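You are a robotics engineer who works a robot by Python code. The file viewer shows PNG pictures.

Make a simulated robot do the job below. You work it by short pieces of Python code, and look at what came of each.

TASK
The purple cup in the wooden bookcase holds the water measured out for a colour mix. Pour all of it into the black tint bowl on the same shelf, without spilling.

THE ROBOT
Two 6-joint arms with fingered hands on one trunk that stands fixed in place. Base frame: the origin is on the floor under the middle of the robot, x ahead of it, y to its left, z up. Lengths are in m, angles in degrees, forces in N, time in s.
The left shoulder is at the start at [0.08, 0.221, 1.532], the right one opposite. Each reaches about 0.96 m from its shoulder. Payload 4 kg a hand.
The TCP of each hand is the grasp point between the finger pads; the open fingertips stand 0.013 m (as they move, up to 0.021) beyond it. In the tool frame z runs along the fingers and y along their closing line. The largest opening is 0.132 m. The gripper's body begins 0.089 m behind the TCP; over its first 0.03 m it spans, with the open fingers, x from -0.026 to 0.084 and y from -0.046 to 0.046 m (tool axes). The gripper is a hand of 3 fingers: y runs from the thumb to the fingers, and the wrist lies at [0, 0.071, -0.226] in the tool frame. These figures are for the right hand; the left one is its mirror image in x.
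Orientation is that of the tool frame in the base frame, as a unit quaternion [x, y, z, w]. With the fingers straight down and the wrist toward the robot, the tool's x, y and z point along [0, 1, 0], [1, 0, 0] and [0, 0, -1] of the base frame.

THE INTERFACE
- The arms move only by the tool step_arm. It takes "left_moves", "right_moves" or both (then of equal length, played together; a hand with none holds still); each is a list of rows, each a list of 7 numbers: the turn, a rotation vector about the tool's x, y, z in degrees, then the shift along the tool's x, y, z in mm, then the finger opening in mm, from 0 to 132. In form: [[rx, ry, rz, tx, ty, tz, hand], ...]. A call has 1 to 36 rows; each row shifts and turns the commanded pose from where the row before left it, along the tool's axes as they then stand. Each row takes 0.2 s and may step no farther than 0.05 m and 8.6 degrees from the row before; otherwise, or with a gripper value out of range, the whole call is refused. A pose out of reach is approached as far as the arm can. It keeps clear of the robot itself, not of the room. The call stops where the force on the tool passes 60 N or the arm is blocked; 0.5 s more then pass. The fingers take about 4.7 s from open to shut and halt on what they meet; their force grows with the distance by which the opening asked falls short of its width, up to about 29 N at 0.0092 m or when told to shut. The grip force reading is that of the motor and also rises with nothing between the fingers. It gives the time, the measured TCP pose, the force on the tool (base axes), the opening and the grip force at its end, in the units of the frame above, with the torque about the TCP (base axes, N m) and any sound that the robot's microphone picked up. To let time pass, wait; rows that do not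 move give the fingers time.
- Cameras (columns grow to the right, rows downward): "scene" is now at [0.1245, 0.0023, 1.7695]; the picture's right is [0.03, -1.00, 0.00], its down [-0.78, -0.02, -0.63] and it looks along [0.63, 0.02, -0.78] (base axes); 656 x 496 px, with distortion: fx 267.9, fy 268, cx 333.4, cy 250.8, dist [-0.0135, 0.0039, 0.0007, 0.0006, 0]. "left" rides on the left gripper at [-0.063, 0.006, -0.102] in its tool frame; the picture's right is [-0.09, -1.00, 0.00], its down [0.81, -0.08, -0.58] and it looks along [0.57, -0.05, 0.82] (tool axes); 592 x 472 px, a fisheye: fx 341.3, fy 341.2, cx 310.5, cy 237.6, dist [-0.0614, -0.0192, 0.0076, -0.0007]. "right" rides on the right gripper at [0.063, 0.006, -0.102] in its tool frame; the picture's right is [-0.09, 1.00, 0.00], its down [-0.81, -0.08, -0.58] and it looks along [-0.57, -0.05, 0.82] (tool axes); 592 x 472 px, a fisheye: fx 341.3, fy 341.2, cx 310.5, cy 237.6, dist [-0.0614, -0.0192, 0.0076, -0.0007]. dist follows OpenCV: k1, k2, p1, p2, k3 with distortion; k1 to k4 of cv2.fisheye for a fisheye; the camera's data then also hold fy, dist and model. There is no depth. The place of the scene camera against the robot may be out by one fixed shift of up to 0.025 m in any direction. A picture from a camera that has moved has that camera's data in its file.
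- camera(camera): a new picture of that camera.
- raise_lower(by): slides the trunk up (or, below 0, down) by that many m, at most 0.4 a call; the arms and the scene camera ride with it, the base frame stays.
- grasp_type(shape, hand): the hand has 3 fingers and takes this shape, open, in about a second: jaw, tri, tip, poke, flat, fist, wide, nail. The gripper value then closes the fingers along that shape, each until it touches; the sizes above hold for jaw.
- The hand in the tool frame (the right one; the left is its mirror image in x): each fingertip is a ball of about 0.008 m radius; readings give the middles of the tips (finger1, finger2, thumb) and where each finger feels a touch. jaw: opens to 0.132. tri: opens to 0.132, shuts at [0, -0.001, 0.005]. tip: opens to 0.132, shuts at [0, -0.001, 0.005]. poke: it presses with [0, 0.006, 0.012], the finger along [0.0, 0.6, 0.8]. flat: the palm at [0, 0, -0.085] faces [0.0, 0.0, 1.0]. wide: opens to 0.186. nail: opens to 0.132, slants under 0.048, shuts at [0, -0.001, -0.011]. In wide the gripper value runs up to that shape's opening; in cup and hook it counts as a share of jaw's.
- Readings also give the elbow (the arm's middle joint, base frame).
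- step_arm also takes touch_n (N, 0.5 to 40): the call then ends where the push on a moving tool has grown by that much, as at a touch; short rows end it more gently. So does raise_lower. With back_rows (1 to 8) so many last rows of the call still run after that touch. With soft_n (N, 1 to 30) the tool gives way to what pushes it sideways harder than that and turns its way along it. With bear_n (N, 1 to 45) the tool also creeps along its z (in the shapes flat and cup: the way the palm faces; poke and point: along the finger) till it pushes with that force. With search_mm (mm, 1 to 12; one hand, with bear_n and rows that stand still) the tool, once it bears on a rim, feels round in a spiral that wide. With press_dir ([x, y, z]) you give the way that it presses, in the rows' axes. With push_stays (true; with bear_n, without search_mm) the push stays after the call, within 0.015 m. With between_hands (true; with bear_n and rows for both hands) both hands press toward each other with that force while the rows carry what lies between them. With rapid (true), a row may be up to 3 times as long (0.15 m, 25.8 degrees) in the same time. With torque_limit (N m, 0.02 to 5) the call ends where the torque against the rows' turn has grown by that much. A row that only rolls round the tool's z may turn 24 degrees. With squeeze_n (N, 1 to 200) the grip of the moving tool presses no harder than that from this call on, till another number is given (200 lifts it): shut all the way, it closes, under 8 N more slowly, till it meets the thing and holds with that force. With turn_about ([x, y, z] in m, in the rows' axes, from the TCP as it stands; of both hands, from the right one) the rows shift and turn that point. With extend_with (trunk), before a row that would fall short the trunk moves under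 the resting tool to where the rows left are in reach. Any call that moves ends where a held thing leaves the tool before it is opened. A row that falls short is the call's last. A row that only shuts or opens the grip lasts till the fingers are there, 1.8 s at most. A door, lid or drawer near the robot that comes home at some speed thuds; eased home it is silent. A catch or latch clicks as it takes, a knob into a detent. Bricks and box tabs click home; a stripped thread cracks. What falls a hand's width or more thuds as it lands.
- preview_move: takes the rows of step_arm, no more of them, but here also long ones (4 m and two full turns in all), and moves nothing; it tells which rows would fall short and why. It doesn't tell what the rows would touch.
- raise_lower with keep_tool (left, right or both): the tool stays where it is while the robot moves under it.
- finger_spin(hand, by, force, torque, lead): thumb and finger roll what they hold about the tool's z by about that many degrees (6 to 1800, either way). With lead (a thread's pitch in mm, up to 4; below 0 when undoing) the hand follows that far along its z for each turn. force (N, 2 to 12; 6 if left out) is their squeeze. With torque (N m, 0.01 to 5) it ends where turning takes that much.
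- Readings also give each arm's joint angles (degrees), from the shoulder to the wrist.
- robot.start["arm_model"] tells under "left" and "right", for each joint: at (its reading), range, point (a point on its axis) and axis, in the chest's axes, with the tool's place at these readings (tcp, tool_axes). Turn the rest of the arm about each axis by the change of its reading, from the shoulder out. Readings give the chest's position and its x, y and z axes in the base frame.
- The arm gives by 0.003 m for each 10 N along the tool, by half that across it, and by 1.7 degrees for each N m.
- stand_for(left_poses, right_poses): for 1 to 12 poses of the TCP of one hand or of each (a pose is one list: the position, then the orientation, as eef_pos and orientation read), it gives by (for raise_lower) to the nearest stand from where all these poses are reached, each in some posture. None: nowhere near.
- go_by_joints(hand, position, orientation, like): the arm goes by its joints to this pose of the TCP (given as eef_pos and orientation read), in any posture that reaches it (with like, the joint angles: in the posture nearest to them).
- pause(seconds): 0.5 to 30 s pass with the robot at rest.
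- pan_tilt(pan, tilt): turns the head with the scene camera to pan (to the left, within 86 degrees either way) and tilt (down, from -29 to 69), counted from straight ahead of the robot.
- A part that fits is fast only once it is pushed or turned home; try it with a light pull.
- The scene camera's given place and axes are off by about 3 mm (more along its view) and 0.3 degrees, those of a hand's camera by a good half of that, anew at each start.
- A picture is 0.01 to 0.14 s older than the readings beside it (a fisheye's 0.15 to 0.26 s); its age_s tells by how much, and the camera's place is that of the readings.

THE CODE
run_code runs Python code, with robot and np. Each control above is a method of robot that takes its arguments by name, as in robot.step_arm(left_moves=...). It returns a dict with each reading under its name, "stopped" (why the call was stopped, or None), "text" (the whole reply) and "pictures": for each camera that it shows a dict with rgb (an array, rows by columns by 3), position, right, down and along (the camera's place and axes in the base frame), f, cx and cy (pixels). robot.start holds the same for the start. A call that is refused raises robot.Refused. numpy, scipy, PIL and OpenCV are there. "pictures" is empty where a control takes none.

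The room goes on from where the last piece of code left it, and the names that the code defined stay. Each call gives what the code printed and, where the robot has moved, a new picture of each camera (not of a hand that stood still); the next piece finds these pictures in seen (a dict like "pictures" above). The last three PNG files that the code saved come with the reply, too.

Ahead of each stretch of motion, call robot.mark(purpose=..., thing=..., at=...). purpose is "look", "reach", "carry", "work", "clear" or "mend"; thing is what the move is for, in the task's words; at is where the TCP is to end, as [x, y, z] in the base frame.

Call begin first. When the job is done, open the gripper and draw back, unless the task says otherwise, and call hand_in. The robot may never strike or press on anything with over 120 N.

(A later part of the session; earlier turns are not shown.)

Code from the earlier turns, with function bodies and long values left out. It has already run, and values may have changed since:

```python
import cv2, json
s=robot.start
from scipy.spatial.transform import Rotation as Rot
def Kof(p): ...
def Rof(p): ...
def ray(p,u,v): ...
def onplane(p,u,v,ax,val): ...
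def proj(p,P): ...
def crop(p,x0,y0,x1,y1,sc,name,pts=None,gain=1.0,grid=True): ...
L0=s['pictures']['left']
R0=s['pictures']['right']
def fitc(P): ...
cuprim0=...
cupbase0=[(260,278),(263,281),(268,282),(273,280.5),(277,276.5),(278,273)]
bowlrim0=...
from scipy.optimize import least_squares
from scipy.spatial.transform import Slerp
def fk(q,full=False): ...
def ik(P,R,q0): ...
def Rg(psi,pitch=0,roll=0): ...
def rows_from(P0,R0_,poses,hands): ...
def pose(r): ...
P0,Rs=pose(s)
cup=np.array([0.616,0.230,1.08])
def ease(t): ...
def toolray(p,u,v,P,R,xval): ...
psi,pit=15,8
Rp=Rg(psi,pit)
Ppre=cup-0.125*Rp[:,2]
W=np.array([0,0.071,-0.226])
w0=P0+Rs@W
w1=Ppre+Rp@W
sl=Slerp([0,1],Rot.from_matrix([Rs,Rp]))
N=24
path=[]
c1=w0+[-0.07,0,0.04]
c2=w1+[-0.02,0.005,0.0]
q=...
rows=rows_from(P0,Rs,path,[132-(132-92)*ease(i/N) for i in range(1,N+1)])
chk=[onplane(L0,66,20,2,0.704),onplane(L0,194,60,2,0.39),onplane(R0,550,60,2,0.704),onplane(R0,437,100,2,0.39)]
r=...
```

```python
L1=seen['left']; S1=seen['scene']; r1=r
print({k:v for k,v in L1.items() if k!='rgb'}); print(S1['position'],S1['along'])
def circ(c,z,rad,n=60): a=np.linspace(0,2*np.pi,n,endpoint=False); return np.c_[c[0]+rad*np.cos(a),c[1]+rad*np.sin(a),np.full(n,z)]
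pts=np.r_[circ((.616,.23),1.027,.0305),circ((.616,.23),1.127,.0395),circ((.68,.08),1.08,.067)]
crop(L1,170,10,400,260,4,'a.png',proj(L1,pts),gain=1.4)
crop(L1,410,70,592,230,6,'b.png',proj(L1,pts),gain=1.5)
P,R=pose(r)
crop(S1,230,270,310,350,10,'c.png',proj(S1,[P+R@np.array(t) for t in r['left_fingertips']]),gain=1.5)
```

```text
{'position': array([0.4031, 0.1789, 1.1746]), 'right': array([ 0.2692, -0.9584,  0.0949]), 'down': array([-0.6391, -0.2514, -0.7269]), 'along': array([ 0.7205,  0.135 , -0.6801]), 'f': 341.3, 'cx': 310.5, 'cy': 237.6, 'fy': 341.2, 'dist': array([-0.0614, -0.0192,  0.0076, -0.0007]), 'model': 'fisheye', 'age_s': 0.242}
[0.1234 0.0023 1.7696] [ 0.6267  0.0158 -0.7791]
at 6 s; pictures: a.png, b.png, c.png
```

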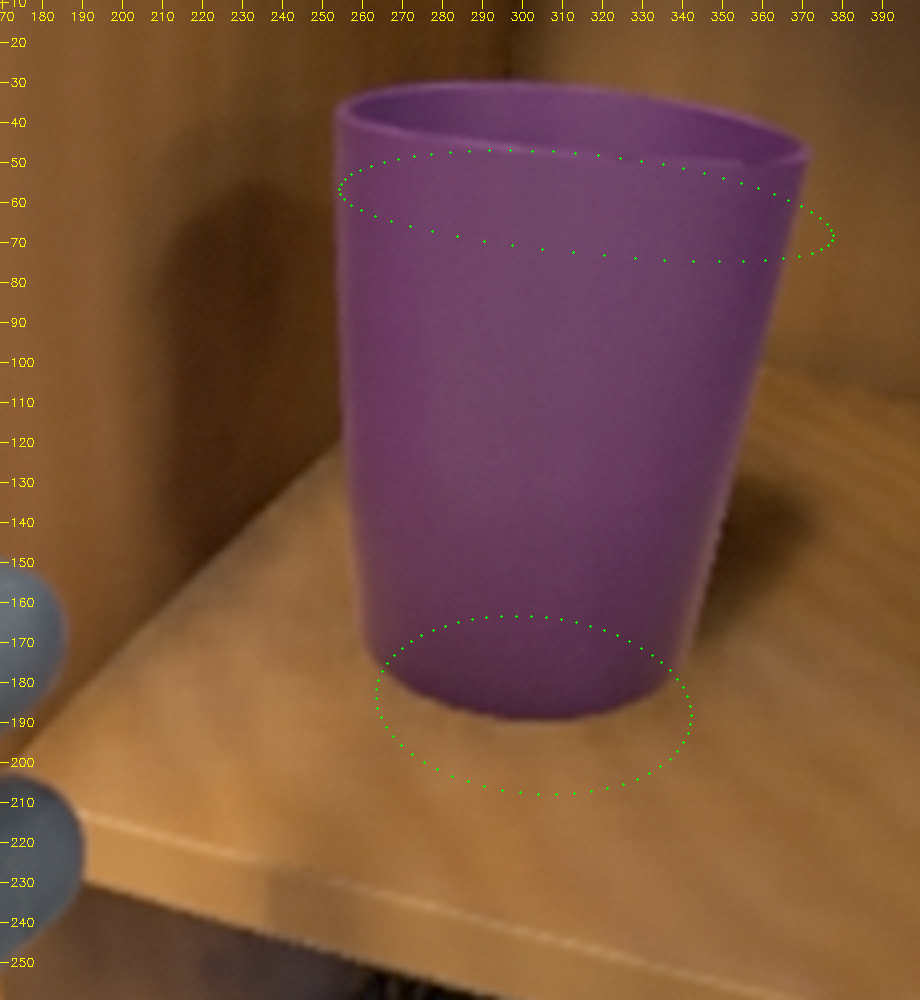

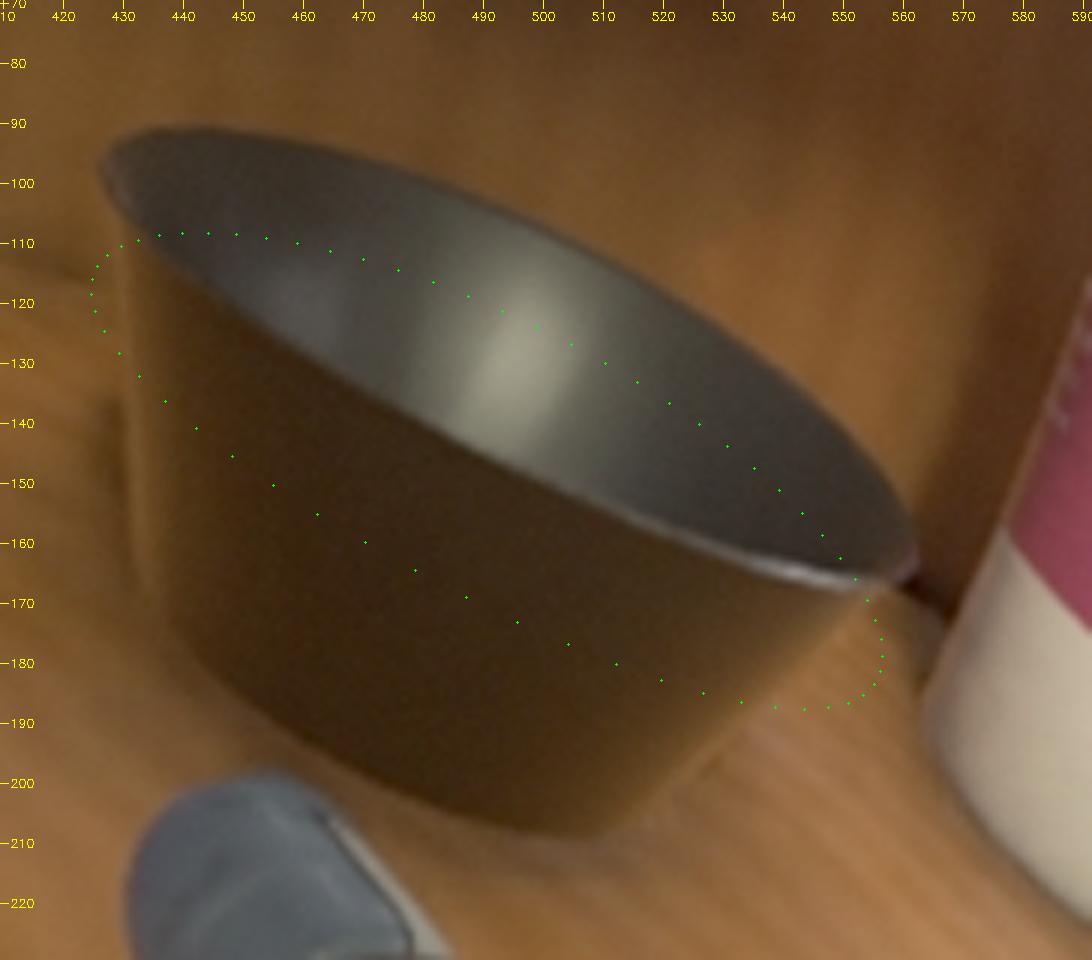

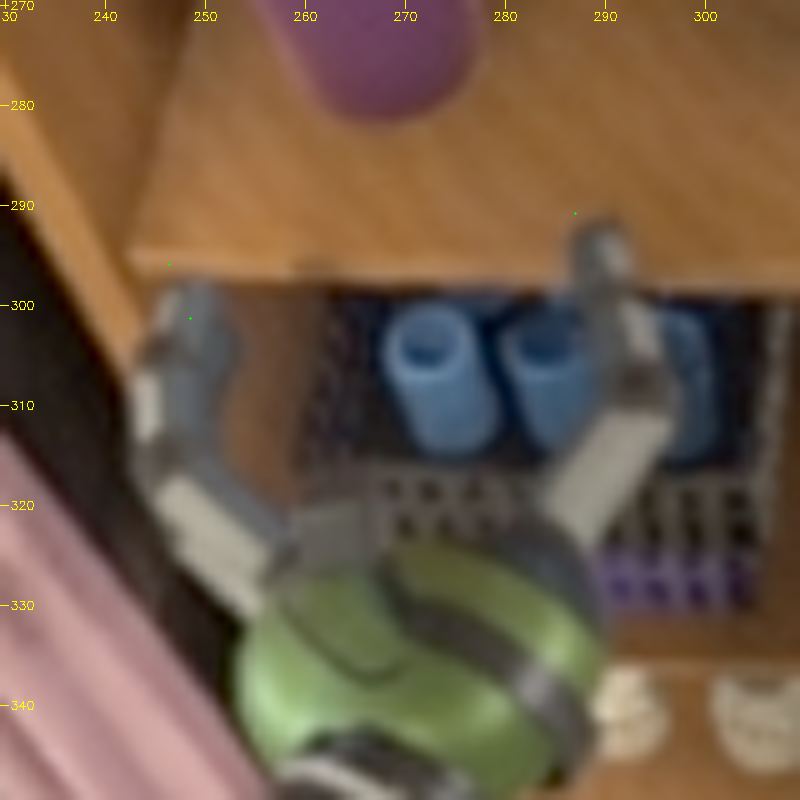

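```python
cuprim1=[(253.2,37),(260,33),(275,30.3),(295,29.5),(320,31.3),(345,35.5),(365,42.5),(371.5,47.5),(362,50.5),(340,50),(310,48),(280,45),(260,41)]
cupbase1=[(262,173),(270,181.5),(285,187.3),(303,189.5),(320,188),(333,183),(339,177)]
bowlrim1=[(426,97),(431,92),(443,90.3),(468,94.7),(493,104),(518,117.5),(543,137),(557,152),(562.5,162),(558,166.5),(548,167.5),(526,160.5),(501,150),(476,138),(451,122),(433,108)]
bowlbase1=[(436,169),(443,179),(460,192.5),(476,201.5),(493,207.5),(506,209)]
tipsS=[(249,299.7),(251,304.7),(289.4,294)]
tipsW=[P+R@np.array(t) for t in r['left_fingertips']]
def shifted(p,d): q=dict(p); q['position']=np.array(p['position'])+d; return q
def cdist(p,c,z,rad,pts):
    U=proj(p,circ(c,z,rad,360)); out=[]
    for q in np.array(pts,float):
        i=np.argmin(((U-q)**2).sum(1)); t=U[(i+1)%360]-U[i-1]; t/=np.linalg.norm(t); e=q-U[i]; out.append(t[0]*e[1]-t[1]*e[0])
    return np.array(out)
def res(x):
    cx,cy,zs,zc,rb,rt,bx,by,zb,Rb,Rbb=x[:11]; d=x[11:14]; S=shifted(S1,d)
    return np.r_[cdist(S,(cx,cy),zc,rt,cuprim0),cdist(S,(cx,cy),zs,rb,cupbase0),cdist(S,(bx,by),zb,Rb,bowlrim0),
      cdist(L1,(cx,cy),zc,rt,cuprim1),cdist(L1,(cx,cy),zs,rb,cupbase1),cdist(L1,(bx,by),zb,Rb,bowlrim1),cdist(L1,(bx,by),zs,Rbb,bowlbase1),
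      (proj(S,tipsW)-np.array(tipsS)).ravel(),d/0.02]
x0=[.625,.233,1.04,1.14,.03,.039,.68,.08,1.10,.067,.04,.01,.007,.005]
f=least_squares(res,x0,x_scale=0.001,diff_step=None); print(f.x,np.sqrt(np.mean(f.fun**2)))
dS=f.x[11:14]; zs=f.x[2]
S=shifted(S1,dS)
print('wall L',[onplane(L1,*q,2,zs) for q in [(175,198),(215,155),(254,120)]])
print('wall S',[onplane(S,*q,2,zs) for q in [(243,294.5),(250,265),(259.5,230)]])
print('edge L',[onplane(L1,*q,2,zs) for q in [(192,213),(280,234),(380,256)]])
print('upper',onplane(S,300,229,0,0.54))
print('bottle',[onplane(S,*q,2,zs) for q in [(364,263.5),(352,253),(377,253)]])
for z in (1.08,1.09,1.10,1.11): print('water',z,[np.linalg.norm(onplane(S,*q,2,z)[:2]-f.x[:2]).round(4) for q in [(256,264.5),(260,260),(267,257.5),(272.5,259)]])
```

```text
[0.6166 0.234  1.0416 1.1409 0.0307 0.0379 0.6752 0.0845 1.0996 0.0659
 0.043  0.0062 0.0058 0.0077] 0.4526105949048837
wall L [array([0.5478, 0.3004, 1.0416]), array([0.6081, 0.302 , 1.0416]), array([0.6833, 0.3011, 1.0416])]
wall S [array([0.5394, 0.3008, 1.0416]), array([0.6527, 0.3038, 1.0416]), array([0.815 , 0.3038, 1.0416])]
edge L [array([0.5383, 0.2806, 1.0416]), array([0.5404, 0.2226, 1.0416]), array([0.5438, 0.1642, 1.0416])]
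upper [0.54   0.093  1.3424]
bottle [array([ 0.6687, -0.0822,  1.0416]), array([ 0.7132, -0.0424,  1.0416]), array([ 0.7154, -0.1299,  1.0416])]
water 1.08 [np.float64(0.0373), np.float64(0.0395), np.float64(0.0406), np.float64(0.0373)]
water 1.09 [np.float64(0.0321), np.float64(0.0316), np.float64(0.0328), np.float64(0.032)]
water 1.1 [np.float64(0.0282), np.float64(0.024), np.float64(0.0252), np.float64(0.028)]
water 1.11 [np.float64(0.0263), np.float64(0.017), np.float64(0.0182), np.float64(0.026)]
at 6 s; pictures: none, as the robot has not moved
```

```python
cupxy=f.x[:2].copy(); bowl=f.x[6:8].copy(); zb=f.x[8]; Rb=f.x[9]; Hc=f.x[3]-zs; rb,rt=f.x[4],f.x[5]
Pg=np.r_[cupxy,zs+0.043]-0.002*Rp[:,2]
P,R=pose(r); N=12
sl=Slerp([0,1],Rot.from_matrix([R,Rp]))
path=[(P+(Pg-P)*ease(i/N),sl(ease(i/N)).as_matrix()) for i in range(1,N+1)]
rows=rows_from(P,R,path,[88,85]+[85]*(N-2))
robot.mark(purpose='reach',thing='purple cup',at=Pg.tolist())
r=robot.step_arm(left_moves=rows)
def show(r):
    for k in ['stopped','time_s','left_eef_pos','left_orientation','left_ft_force','left_wrist_torque','left_width','left_finger_force','left_fingertips','left_joint angles']: print(k,r.get(k))
    print([l for l in r['text'].split('\n') if not l.startswith(('right_','left_eef','left_ori','left_ft','left_wrist_t','left_width','left_finger_f','left_fingertips','left_joint a','chest','head','trunk','time_s','left_elbow','left_shape'))])
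show(r); print(Pg)
```

```text
stopped None
time_s 9.0
left_eef_pos [0.6157, 0.2341, 1.0834]
left_orientation [-0.099, 0.747, 0.084, 0.652]
left_ft_force [-0.8, 1.0, 0.8]
left_wrist_torque [0.0, -0.02, 0.0]
left_width 0.0846
left_finger_force 0.0
left_fingertips [[-0.0132, 0.0508, 0.0051], [0.0119, 0.0502, 0.0051], [-0.0003, -0.0508, 0.0041]]
left_joint angles [4.6, -12.1, 0.0, 101.6, 79.4, -30.4, 14.0]
["left joints allow a turn about the tool's z of: [280.0, -50.0]"]
[0.6147 0.2335 1.0849]
at 9 s; pictures: scene, left
```

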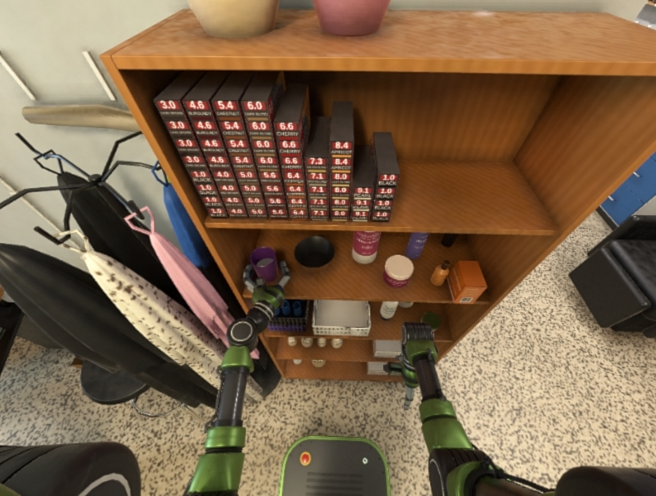

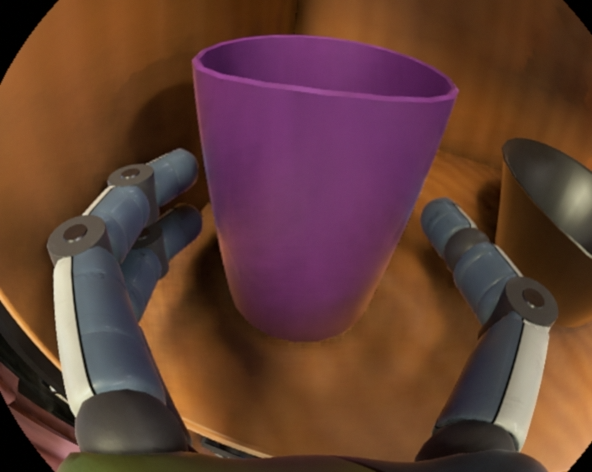

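```python
L2=seen['left']; S2=seen['scene']; r2=r
pts=np.r_[circ(cupxy,zs,rb),circ(cupxy,zs+Hc,rt),circ(bowl,zb,Rb),circ(bowl,zs,.043)]
crop(L2,160,10,592,360,3,'a.png',proj(L2,pts),gain=1.3)
crop(S2,230,225,345,315,10,'b.png',proj(shifted(S2,dS),pts),gain=1.5)
```

```text
at 9 s; pictures: a.png, b.png
```

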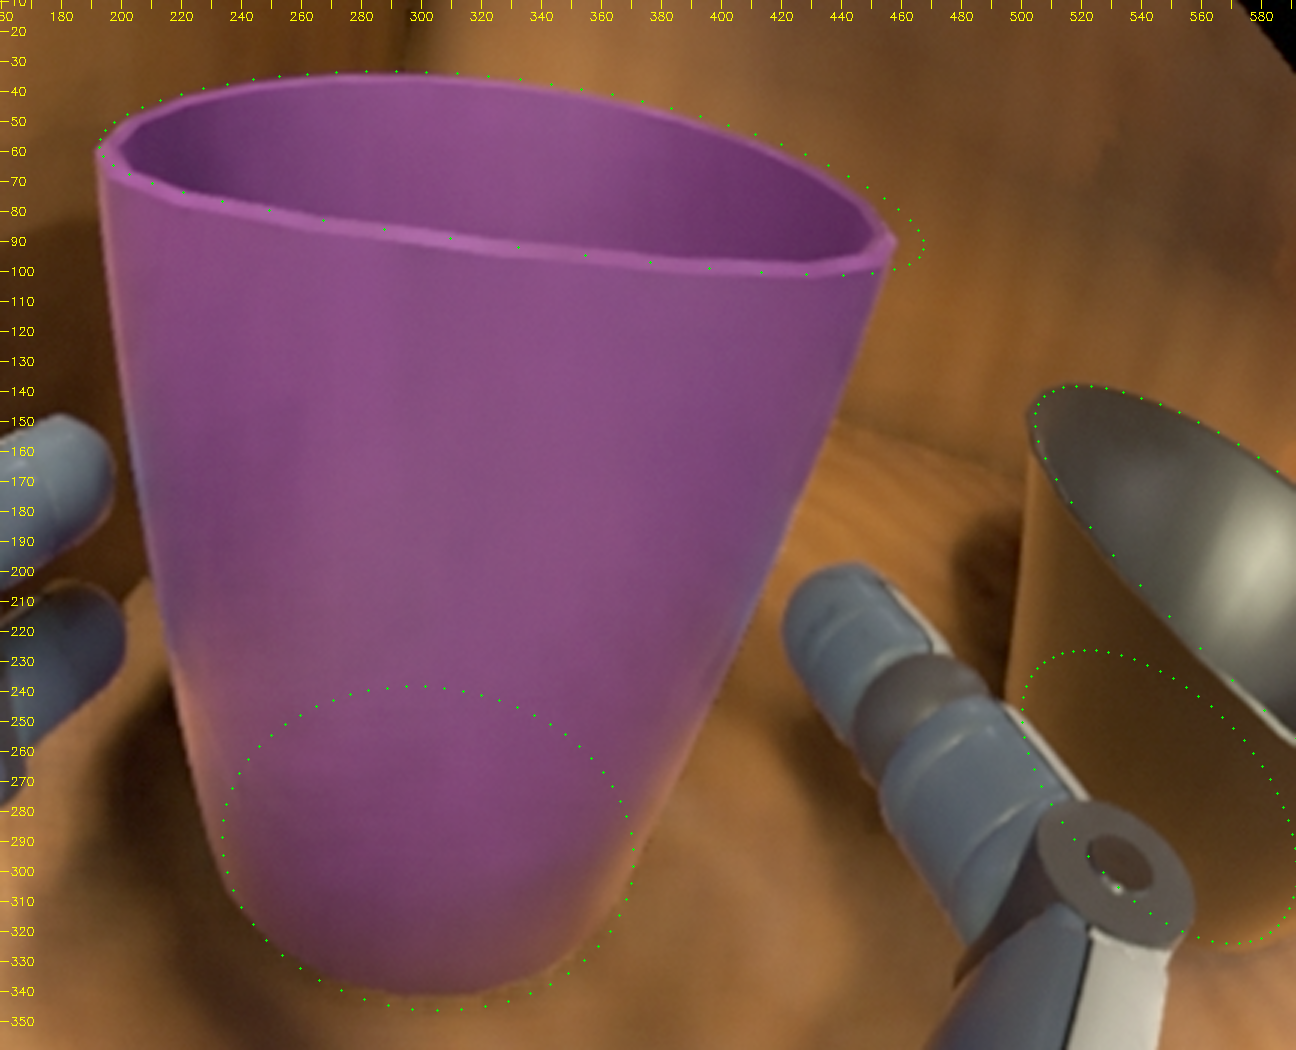

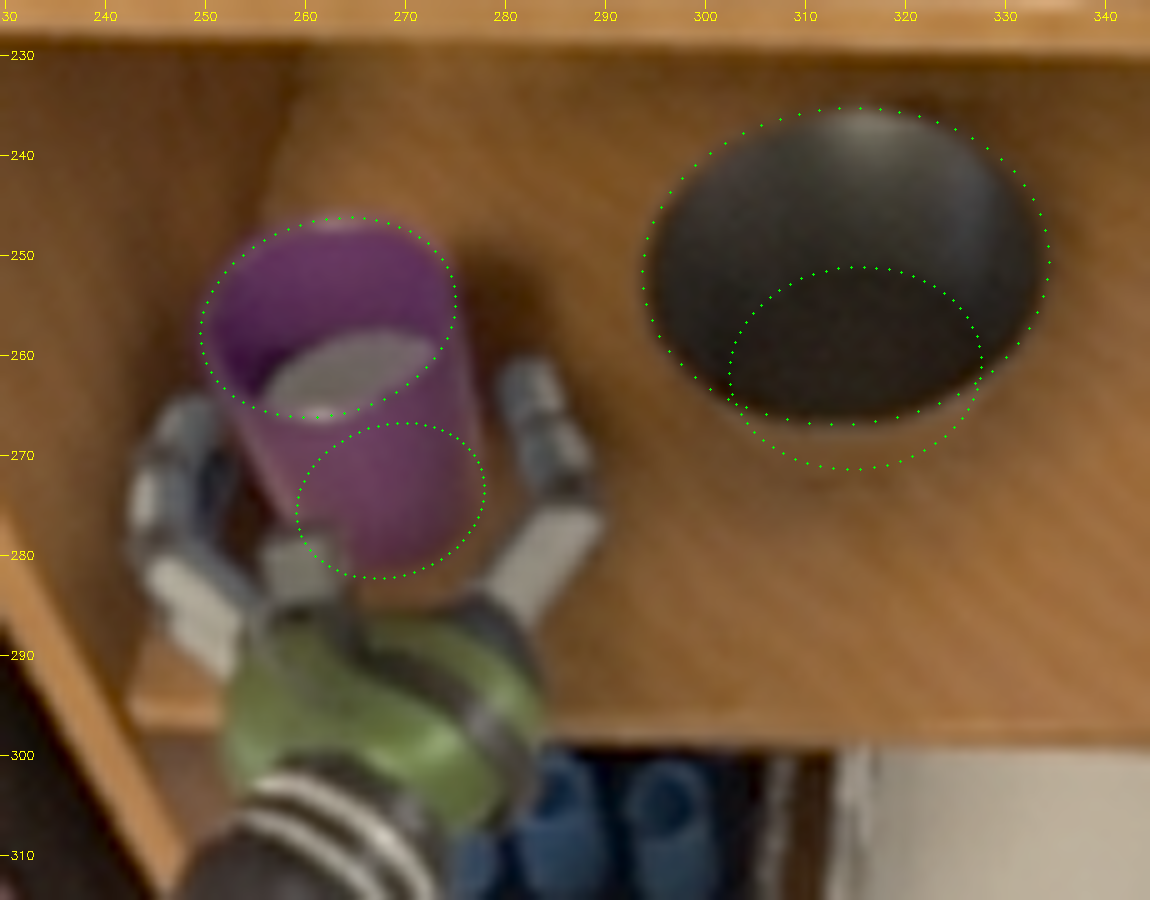

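```python
r=robot.step_arm(left_moves=[[0,0,0,0,0,0,0]],squeeze_n=15); show(r)
```

```text
stopped None
time_s 10.5
left_eef_pos [0.6158, 0.2341, 1.0834]
left_orientation [-0.098, 0.748, 0.084, 0.651]
left_ft_force [0.5, -0.2, 0.4]
left_wrist_torque [0.0, -0.03, -0.05]
left_width 0.0621
left_finger_force 14.6
left_fingertips [[-0.0119, 0.0415, 0.0046], [0.0113, 0.0396, 0.0047], [-0.0002, -0.0388, 0.0031]]
left_joint angles [4.6, -12.1, 0.0, 101.6, 79.3, -30.4, 14.2]
['left_mean force: [-0.06, 0.05, -0.05]', 'left_touch: [[-0.0113, 0.0347, 0.0027], [0.0109, 0.0334, 0.0054], [-0.0002, -0.0344, 0.0011]]', "left joints allow a turn about the tool's z of: [280.0, -50.0]"]
at 11 s; pictures: scene, left
```

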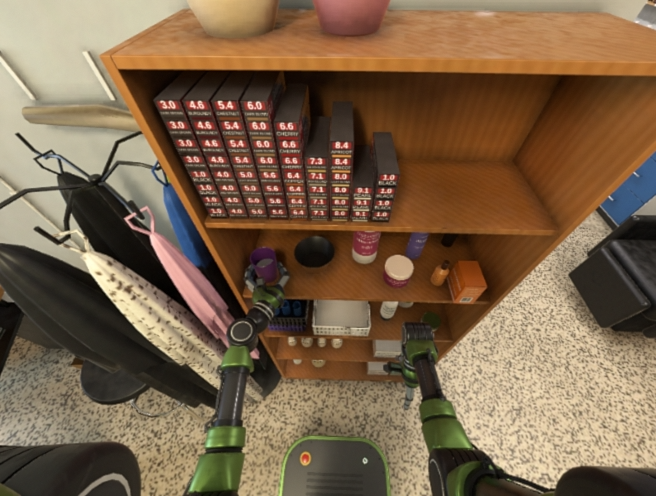

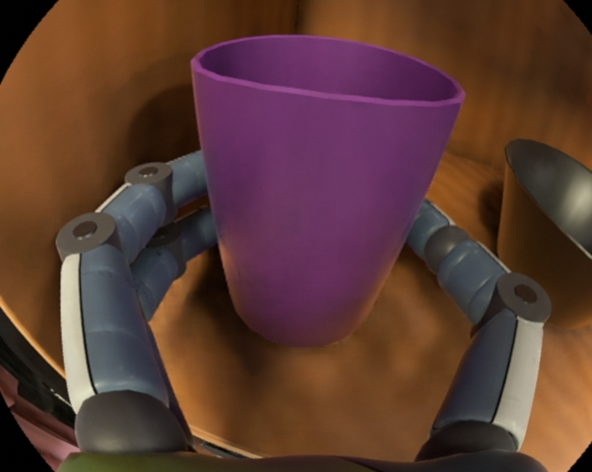

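```python
L3=seen['left']; r3=r; Pg,RG=pose(r)
def cupmask(p):
    im=cv2.GaussianBlur(p['rgb'],(3,3),0).astype(int); m=((im[...,2]>im[...,1]*1.35+4)&(im[...,0]>im[...,1]*1.35+4)).astype(np.uint8)
    n,lab,st,_=cv2.connectedComponentsWithStats(m); k=1+np.argmax(st[1:,4]); return (lab==k).astype(np.uint8)
M3=cupmask(L3)
toT=lambda X:(np.atleast_2d(X)-Pg)@RG
cupT=toT(np.concatenate([circ(cupxy,zs+Hc*t,rb+(rt-rb)*t,48) for t in np.linspace(0,1,25)]))
dvec=np.array([np.sin(np.radians(psi)),-np.cos(np.radians(psi)),0]); axv=np.array([np.cos(np.radians(psi)),np.sin(np.radians(psi)),0])
lipT=toT(np.r_[cupxy,zs+Hc]+rt*dvec)[0]; print(lipT)
def seg(a,b,ra,rb_,n=8): return [(*(np.array(a)+(np.array(b)-a)*t),ra+(rb_-ra)*t) for t in np.linspace(0,1,n)]
print(toolray(L3,523,293,Pg,RG,-0.012),toolray(L3,470,237,Pg,RG,-0.009))
handT=np.array(seg((0,-.039,.004),(0,-.046,-.02),.009,.011)+seg((0,-.046,-.02),(0,-.055,-.049),.011,.014)+seg((0,-.055,-.049),(0,-.024,-.09),.014,.016)
  +seg((0,.04,.004),(0,.055,-.05),.022,.025)+seg((0,-.02,-.11),(0,.02,-.11),.035,.035)+seg((-.03,0,-.11),(-.068,0,-.105),.025,.025)+seg((0,0,-.13),(0,.071,-.226),.05,.055))
bowlpts=np.concatenate([circ(bowl,zs+(zb-zs)*t,.043+(Rb-.043)*t,180) for t in np.linspace(0,1,15)])
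from scipy.spatial import cKDTree
bt=cKDTree(bowlpts)
def pourpose(th,a,h):
    R=Rot.from_rotvec(axv*np.radians(th)).as_matrix()@RG
    return np.r_[bowl,zb+h]-a*dvec-R@lipT,R
def clear(P,R):
    c=P+cupT@R.T; hh=P+handT[:,:3]@R.T
    return bt.query(c)[0].min(),(bt.query(hh)[0]-handT[:,3]).min(),min(c[:,2].min(),(hh[:,2]-handT[:,3])[hh[:,0]+handT[:,3]>.535].min())-zs,(hh[:,2]+handT[:,3]).max(),c[:,1].max()
g=np.mgrid[-.04:.04:.001,-.04:.04:.001,.004:Hc:.001].reshape(3,-1).T
g=g[np.hypot(g[:,0],g[:,1])<rb-.002+(rt-rb)*g[:,2]/Hc]
print('vol',[(hh,(g[:,2]<hh).sum()/1000) for hh in (.043,.047,.052)])
for th in range(30,131,5):
    t=np.radians(th); v=((g[:,2]-Hc)*np.cos(t)-(g[:,0]-rt+.002)*np.sin(t)<0).sum()/1000
    out=[]
    for a in (.035,.025,.015):
        for h in np.arange(0,.12,.001):
            c=clear(*pourpose(th,a,h))
            if min(c[:3])>.008: break
        out.append(round(h,3))
    print(th,v,out,np.round(c,3))
```

```text
[-0.057  -0.0383 -0.0071]
[-0.012  -0.0561 -0.0502] [-0.009  -0.0513 -0.0203]
vol [(0.043, np.float64(112.795)), (0.047, np.float64(125.555)), (0.052, np.float64(141.896))]
30 238.194 [np.float64(0.075), np.float64(0.075), np.float64(0.089)] [0.008 0.024 0.065 1.276 0.205]
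35 222.697 [np.float64(0.073), np.float64(0.073), np.float64(0.075)] [0.008 0.011 0.056 1.271 0.209]
40 205.55 [np.float64(0.07), np.float64(0.072), np.float64(0.071)] [0.013 0.008 0.058 1.276 0.213]
45 186.806 [np.float64(0.067), np.float64(0.07), np.float64(0.07)] [0.02  0.009 0.063 1.284 0.215]
50 164.299 [np.float64(0.062), np.float64(0.067), np.float64(0.068)] [0.025 0.009 0.067 1.29  0.217]
55 138.301 [np.float64(0.057), np.float64(0.063), np.float64(0.065)] [0.03  0.008 0.066 1.294 0.217]
60 108.395 [np.float64(0.05), np.float64(0.058), np.float64(0.062)] [0.034 0.009 0.066 1.299 0.217]
65 79.283 [np.float64(0.021), np.float64(0.053), np.float64(0.058)] [0.036 0.009 0.066 1.301 0.216]
70 52.877 [np.float64(0.017), np.float64(0.047), np.float64(0.053)] [0.037 0.008 0.064 1.302 0.214]
75 30.18 [np.float64(0.014), np.float64(0.041), np.float64(0.048)] [0.038 0.008 0.063 1.302 0.212]
80 12.052 [np.float64(0.011), np.float64(0.034), np.float64(0.043)] [0.038 0.008 0.062 1.301 0.209]
85 0.672 [np.float64(0.009), np.float64(0.027), np.float64(0.038)] [0.037 0.009 0.061 1.3   0.206]
90 0.0 [np.float64(0.006), np.float64(0.02), np.float64(0.032)] [0.036 0.008 0.059 1.297 0.203]
95 0.0 [np.float64(0.003), np.float64(0.013), np.float64(0.026)] [0.034 0.008 0.058 1.292 0.2  ]
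100 0.0 [np.float64(0.001), np.float64(0.008), np.float64(0.021)] [0.033 0.008 0.057 1.288 0.197]
105 0.0 [np.float64(0.0), np.float64(0.004), np.float64(0.016)] [0.032 0.008 0.057 1.284 0.193]
110 0.0 [np.float64(0.0), np.float64(0.0), np.float64(0.012)] [0.032 0.009 0.058 1.279 0.189]
115 0.0 [np.float64(0.0), np.float64(0.0), np.float64(0.008)] [0.032 0.009 0.058 1.273 0.185]
120 0.0 [np.float64(0.0), np.float64(0.0), np.float64(0.004)] [0.032 0.009 0.058 1.267 0.181]
125 0.0 [np.float64(0.0), np.float64(0.0), np.float64(0.0)] [0.032 0.008 0.051 1.26  0.175]
130 0.0 [np.float64(0.001), np.float64(0.0), np.float64(0.0)] [0.035 0.011 0.047 1.256 0.17 ]
at 11 s; pictures: none, as the robot has not moved
```

```python
from scipy.interpolate import PchipInterpolator as PI
TH=[45,55,65,80,95,112]
Af=PI(TH,[.044,.039,.037,.035,.031,.028]); Hf=PI(TH,[.040,.033,.028,.024,.022,.020])
P45,R45=pourpose(45,Af(45),Hf(45))
def carry(u):
    c1=Pg+[0,-0.002,0.028]; c2=P45-0.018*dvec+[0,0,-0.003]
    p=(1-u)**3*Pg+3*u*(1-u)**2*c1+3*u*u*(1-u)*c2+u**3*P45
    th=45*float(PI([0,.2,.6,1],[0,0,.4,1])(u))
    return p,Rot.from_rotvec(axv*np.radians(th)).as_matrix()@RG
N=18; path=[carry(ease(i/N)) for i in range(1,N+1)]
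q=np.array(r['left_joint angles'])
for p,R_ in path:
    q,c=ik(p,R_,q); print(p,np.round(clear(p,R_),3),np.round(q))
pp=[pourpose(t,Af(t),Hf(t)) for t in range(50,113,5)]
for t,(p,R_) in zip(range(50,113,5),pp):
    q,c=ik(p,R_,q); print(t,p,np.round(clear(p,R_),3),np.round(q),p+R_@W)
print(robot.preview_move(left_moves=rows_from(Pg,RG,path+pp,0))['text'])
```

```text
[0.6158 0.234  1.0841] [0.06  0.044 0.001 1.191 0.272] [  5. -12.  -0. 101.  79. -31.  14.]
[0.6159 0.2338 1.0862] [0.06  0.044 0.003 1.193 0.272] [  5. -12.  -0. 102.  78. -31.  15.]
[0.6162 0.2333 1.0894] [0.059 0.043 0.006 1.196 0.271] [  5. -12.  -0. 102.  78. -31.  16.]
[0.6169 0.2324 1.0932] [0.058 0.041 0.01  1.2   0.27 ] [  4. -12.   0. 103.  76. -31.  17.]
[0.6182 0.231  1.0975] [0.057 0.039 0.014 1.204 0.269] [  4. -12.  -0. 103.  75. -31.  19.]
[0.6201 0.2289 1.102 ] [0.055 0.037 0.018 1.209 0.266] [  4. -11.  -0. 104.  72. -30.  21.]
[0.6226 0.2261 1.1064] [0.051 0.033 0.021 1.213 0.261] [  3. -11.  -0. 105.  67. -30.  25.]
[0.6256 0.2228 1.1104] [0.048 0.029 0.023 1.217 0.258] [  2. -11.  -0. 106.  58. -31.  30.]
[0.6289 0.2189 1.114 ] [0.043 0.024 0.025 1.219 0.257] [  0. -10.   0. 107.  49. -32.  35.]
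[0.6324 0.2148 1.1172] [0.039 0.019 0.027 1.223 0.256] [ -1.  -9.  -0. 108.  40. -33.  40.]
[0.6357 0.2105 1.1197] [0.034 0.015 0.028 1.23  0.254] [ -3.  -8.  -0. 108.  33. -35.  44.]
[0.6386 0.2063 1.1218] [0.03  0.01  0.029 1.236 0.252] [ -4.  -8.  -0. 108.  25. -37.  47.]
[0.6411 0.2024 1.1233] [0.026 0.007 0.03  1.242 0.25 ] [ -5.  -7.  -0. 109.  19. -39.  49.]
[0.6429 0.199  1.1244] [0.023 0.005 0.031 1.246 0.248] [ -7.  -6.  -0. 109.  13. -41.  51.]
[0.6442 0.1961 1.1251] [0.02  0.004 0.032 1.25  0.246] [ -8.  -6.  -0. 109.   9. -43.  52.]
[0.645  0.194  1.1256] [0.018 0.003 0.032 1.252 0.244] [ -9.  -5.  -0. 109.   5. -44.  53.]
[0.6455 0.1927 1.1259] [0.017 0.003 0.033 1.253 0.243] [ -9.  -5.  -0. 109.   3. -45.  53.]
[0.6456 0.1922 1.1259] [0.016 0.003 0.033 1.254 0.243] [-10.  -5.   0. 109.   3. -46.  53.]
50 [0.6461 0.1902 1.1281] [0.015 0.004 0.035 1.258 0.242] [-11.  -4.   0. 109.  -2. -49.  53.] [0.4244 0.1539 1.2031]
55 [0.6465 0.1887 1.1309] [0.015 0.006 0.034 1.262 0.24 ] [-12.  -4.   0. 109.  -7. -52.  53.] [0.4265 0.1459 1.2075]
60 [0.6469 0.1874 1.1341] [0.015 0.007 0.034 1.267 0.239] [-13.  -3.   0. 109. -11. -55.  52.] [0.4286 0.1382 1.2118]
65 [0.6473 0.186  1.1379] [0.016 0.009 0.036 1.271 0.237] [-14.  -2.   0. 109. -15. -58.  51.] [0.4307 0.1302 1.2161]
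70 [0.6477 0.1842 1.1422] [0.017 0.01  0.037 1.275 0.235] [-16.  -1.   0. 109. -19. -60.  50.] [0.4329 0.1218 1.2202]
75 [0.6483 0.182  1.1467] [0.019 0.012 0.04  1.279 0.232] [-17.  -1.   0. 108. -23. -63.  49.] [0.4353 0.1131 1.224 ]
80 [0.6491 0.1792 1.1512] [0.021 0.013 0.043 1.282 0.229] [-18.   0.   0. 108. -26. -66.  47.] [0.4378 0.1038 1.2273]
85 [0.6501 0.1755 1.1559] [0.023 0.014 0.046 1.285 0.224] [-19.   1.   0. 107. -30. -69.  45.] [0.4405 0.0937 1.23  ]
90 [0.6513 0.1711 1.1604] [0.025 0.016 0.05  1.287 0.22 ] [-21.   2.   0. 107. -34. -72.  44.] [0.4433 0.0831 1.2321]
95 [0.6525 0.1664 1.1647] [0.027 0.017 0.054 1.288 0.215] [-22.   3.   0. 106. -37. -74.  42.] [0.4462 0.0725 1.2334]
100 [0.6538 0.1615 1.1686] [0.03  0.019 0.058 1.289 0.211] [-23.   4.   0. 104. -41. -76.  40.] [0.449  0.062  1.2338]
105 [0.6552 0.1565 1.1722] [0.032 0.02  0.062 1.288 0.207] [-24.   5.   0. 103. -45. -78.  38.] [0.4517 0.0516 1.2334]
110 [0.6566 0.1512 1.1754] [0.034 0.022 0.066 1.287 0.202] [-25.   6.   0. 102. -48. -80.  35.] [0.4545 0.0414 1.2321]
every row is in reach
left fingertips at the last pose, as now bent (base frame): [[0.669, 0.129, 1.212], [0.66, 0.15, 1.219], [0.656, 0.165, 1.141]]
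at 11 s; pictures: scene
```

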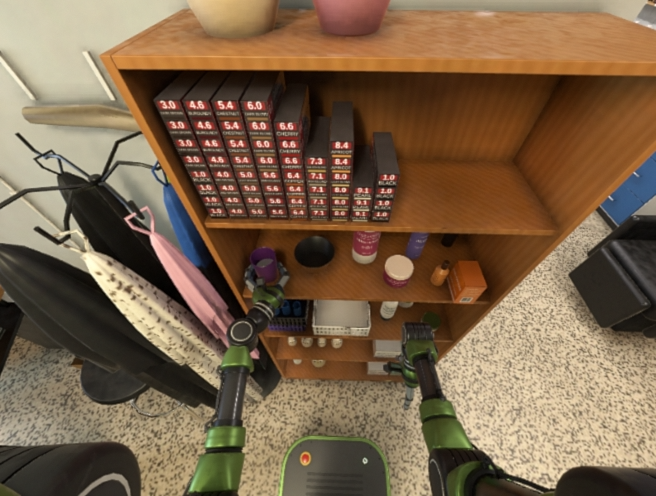

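```python
Af=PI(TH,[.051,.0415,.037,.034,.030,.027]); Hf=PI(TH,[.037,.030,.026,.023,.021,.020])
P45,R45=pourpose(45,Af(45),Hf(45))
N=20; path=[carry(ease(i/N)) for i in range(1,N+1)]
pp=[pourpose(t,Af(t),Hf(t)) for t in range(46,113,2)]
cl=np.array([clear(*p) for p in path+pp]); print(cl.min(0),cl.max(0))
if cl[:,:2].min()>0.0075:
    robot.mark(purpose='carry',thing='purple cup',at=P45.tolist())
    r=robot.step_arm(left_moves=rows_from(Pg,RG,path,0)); show(r); print(P45)
```

```text
[0.0132 0.0088 0.0006 1.1909 0.1994] [0.0596 0.0442 0.0675 1.2881 0.2718]
stopped None
time_s 14.9
left_eef_pos [0.6442, 0.1998, 1.1244]
left_orientation [0.156, 0.726, 0.365, 0.562]
left_ft_force [0.5, 0.0, -1.7]
left_wrist_torque [-0.01, -0.06, 0.02]
left_width 0.0619
left_finger_force 14.4
left_fingertips [[-0.0114, 0.0397, 0.005], [0.0113, 0.0396, 0.0047], [-0.0002, -0.0388, 0.0031]]
left_joint angles [-8.8, -5.6, 0.0, 109.2, 3.3, -45.6, 52.1]
['left_touch: [[-0.0123, 0.0355, 0.0027], [0.0108, 0.0338, 0.0056], [0.0001, -0.0335, 0.0007]]', "left joints allow a turn about the tool's z of: [250.0, -40.0]"]
[0.6438 0.199  1.1229]
at 15 s; pictures: scene, left
```

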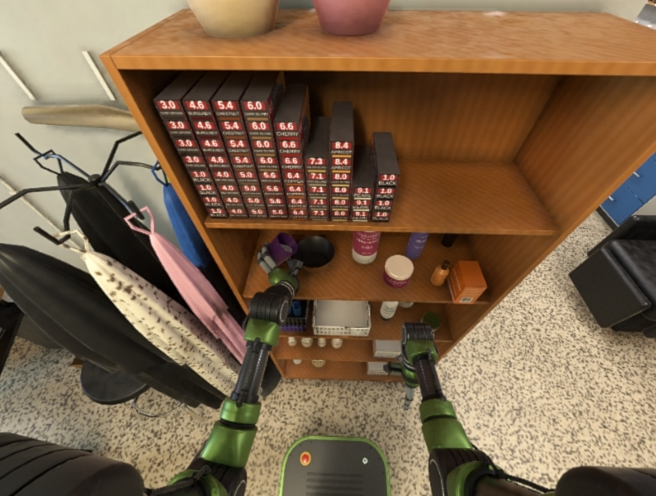

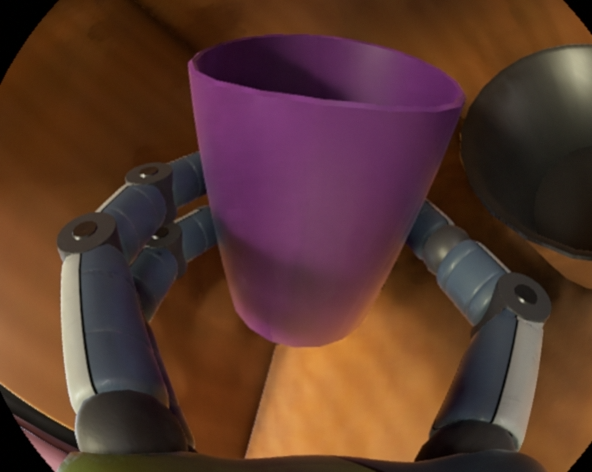

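```python
L4=seen['left']; S4=seen['scene']; P,R=pose(r)
lip=P+R@lipT; print(lip,lip[:2]-bowl,np.linalg.norm(lip[:2]-bowl))
pts=np.r_[P+cupT[-48:]@R.T,circ(bowl,zb,Rb),[lip-[0,0,z] for z in np.linspace(0,lip[2]-zb,8)]]
crop(L4,160,10,592,360,3,'a.png',proj(L4,pts),gain=1.5)
crop(S4,240,220,345,305,10,'b.png',proj(shifted(S4,dS),pts),gain=1.5)
```

```text
[0.6629 0.1348 1.1381] [-0.0123  0.0502] 0.05172881486683365
at 15 s; pictures: a.png, b.png
```

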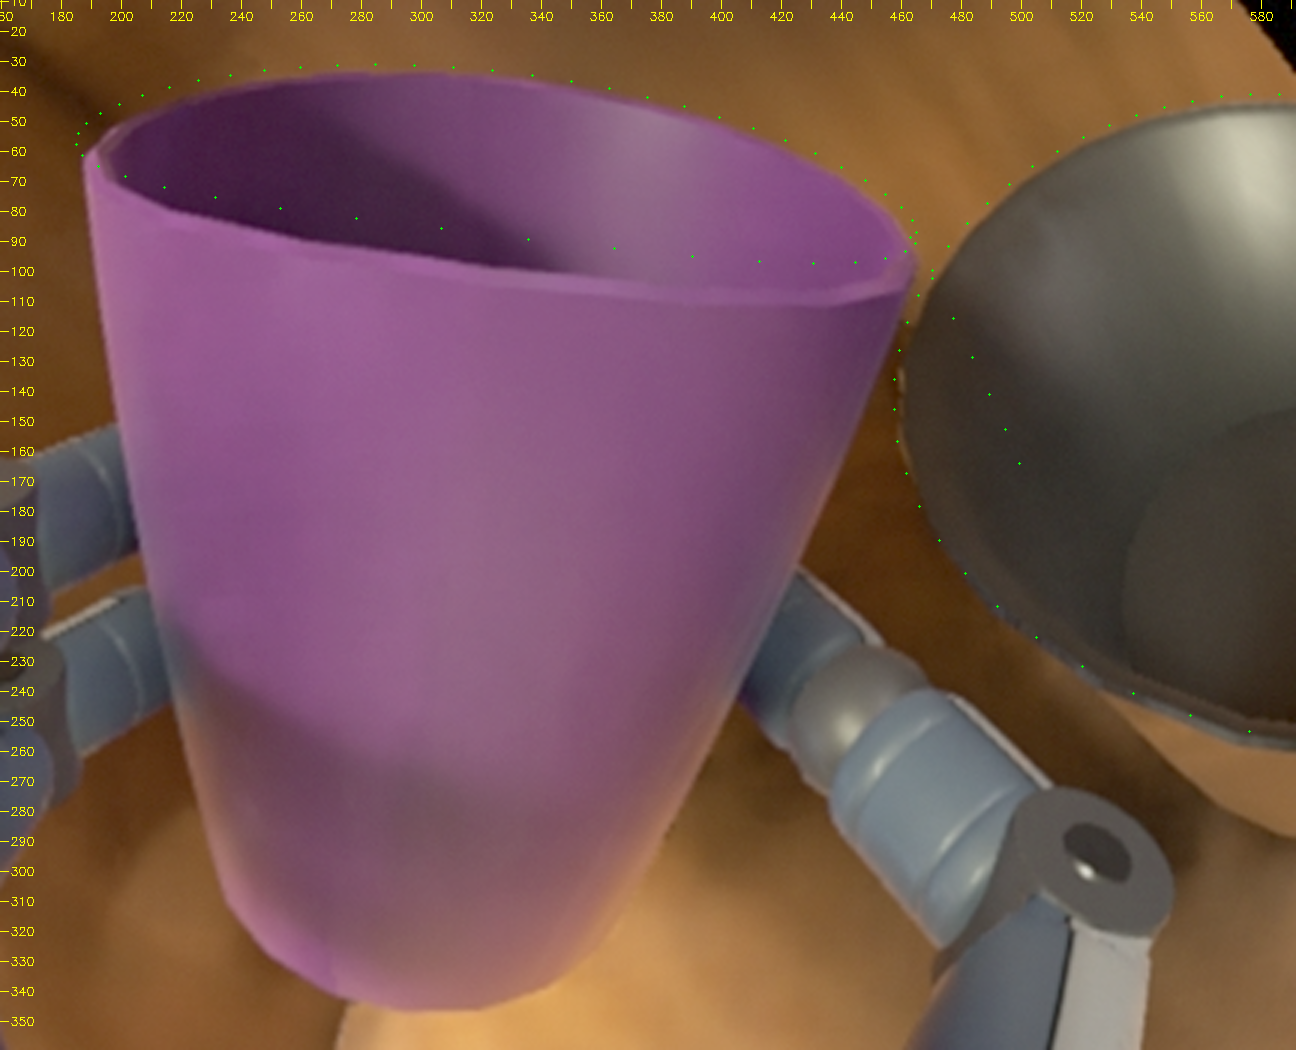

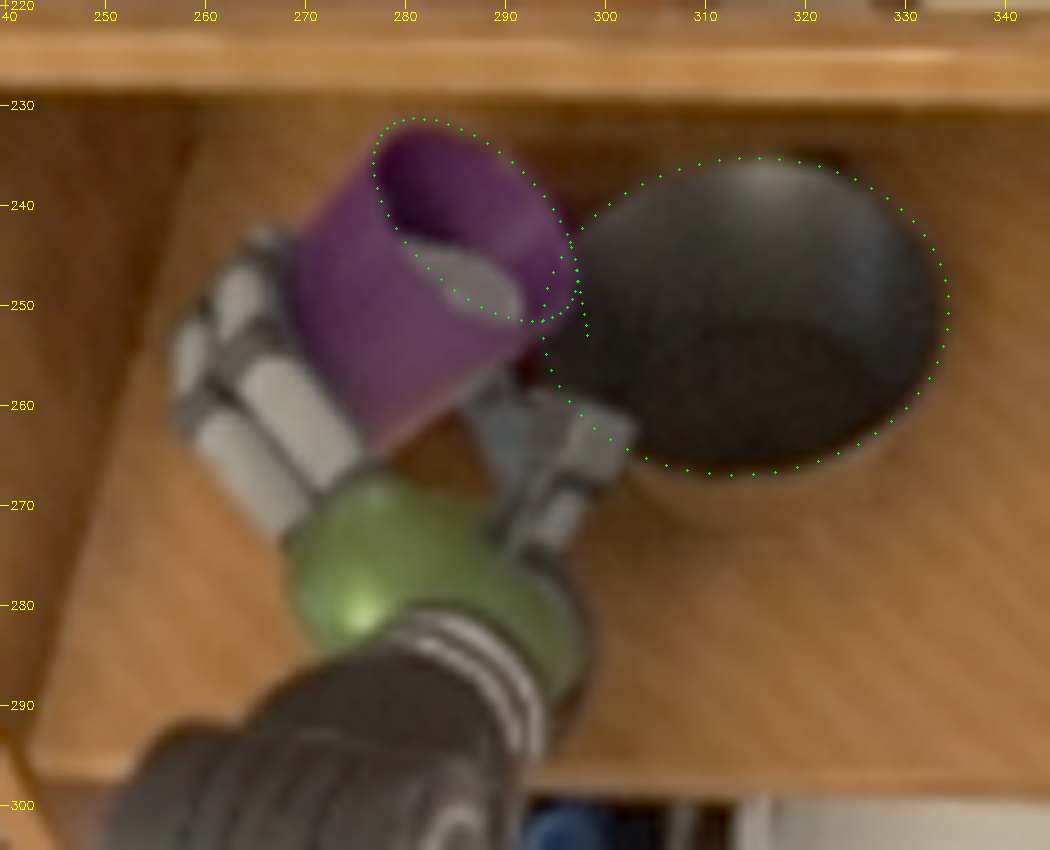

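```python
ths=PI([0,1,7,10,21],[45,46,55,58,69])(np.arange(1,22))
path=[pourpose(t,Af(t),Hf(t)) for t in ths]
robot.mark(purpose='work',thing='pour the water from the purple cup into the black tint bowl',at=pourpose(112,Af(112),Hf(112))[0].tolist())
r=robot.step_arm(left_moves=rows_from(P,R,path,0)); show(r); print(path[-1][0])
```

```text
stopped None
time_s 19.6
left_eef_pos [0.6478, 0.1847, 1.1388]
left_orientation [0.29, 0.664, 0.493, 0.482]
left_ft_force [-0.6, -0.3, -2.3]
left_wrist_torque [-0.02, 0.02, 0.02]
left_width 0.0619
left_finger_force 14.8
left_fingertips [[-0.0114, 0.0397, 0.005], [0.0113, 0.0396, 0.0047], [-0.0002, -0.0388, 0.0031]]
left_joint angles [-15.5, -2.0, 0.0, 108.8, -18.1, -59.5, 50.0]
['left_touch: [[-0.0125, 0.0351, 0.0028], [0.0118, 0.0344, 0.0058], [0.0008, -0.0332, 0.0013]]', "left joints allow a turn about the tool's z of: [240.0, -70.0]"]
[0.6477 0.1842 1.1397]
at 20 s; pictures: scene, left
```

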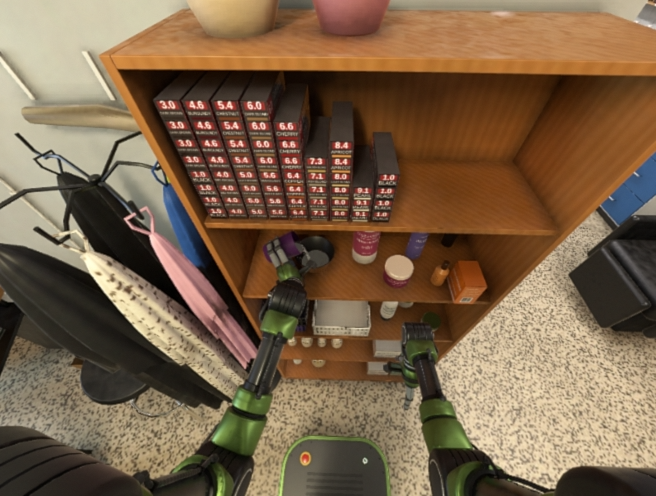

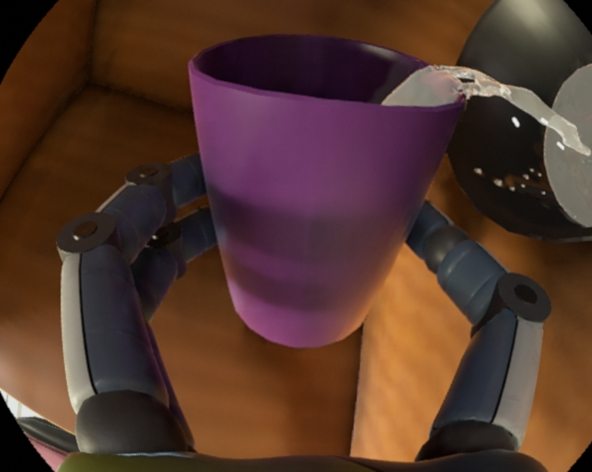

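```python
crop(seen['left'],360,10,592,280,4,'a.png',gain=1.3)
P,R=pose(r)
ths=PI([0,14,20,28,30],[69,83,92,110,112])(np.arange(1,31))
path=[pourpose(t,Af(t),Hf(t)) for t in ths]
r=robot.step_arm(left_moves=rows_from(P,R,path,0)+[[0,0,0,0,0,0,0]]*6); show(r); print(path[-1][0])
```

```text
stopped None
time_s 29.6
left_eef_pos [0.658, 0.1464, 1.1772]
left_orientation [0.485, 0.49, 0.667, 0.282]
left_ft_force [0.4, -0.7, -0.4]
left_wrist_torque [0.0, -0.02, -0.03]
left_width 0.062
left_finger_force 14.6
left_fingertips [[-0.0114, 0.0397, 0.005], [0.0113, 0.0396, 0.0047], [-0.0002, -0.0388, 0.0031]]
left_joint angles [-26.4, 6.5, 0.0, 101.5, -50.0, -81.1, 34.8]
['left_mean force: [-0.19, -0.19, -0.78]', 'left_touch: [[-0.0117, 0.0356, 0.0032], [0.0113, 0.034, 0.006], [-0.0003, -0.0336, 0.0012]]', "left joints allow a turn about the tool's z of: [200.0, -110.0]"]
[0.6574 0.1481 1.1765]
at 30 s; pictures: scene, left, a.png
```

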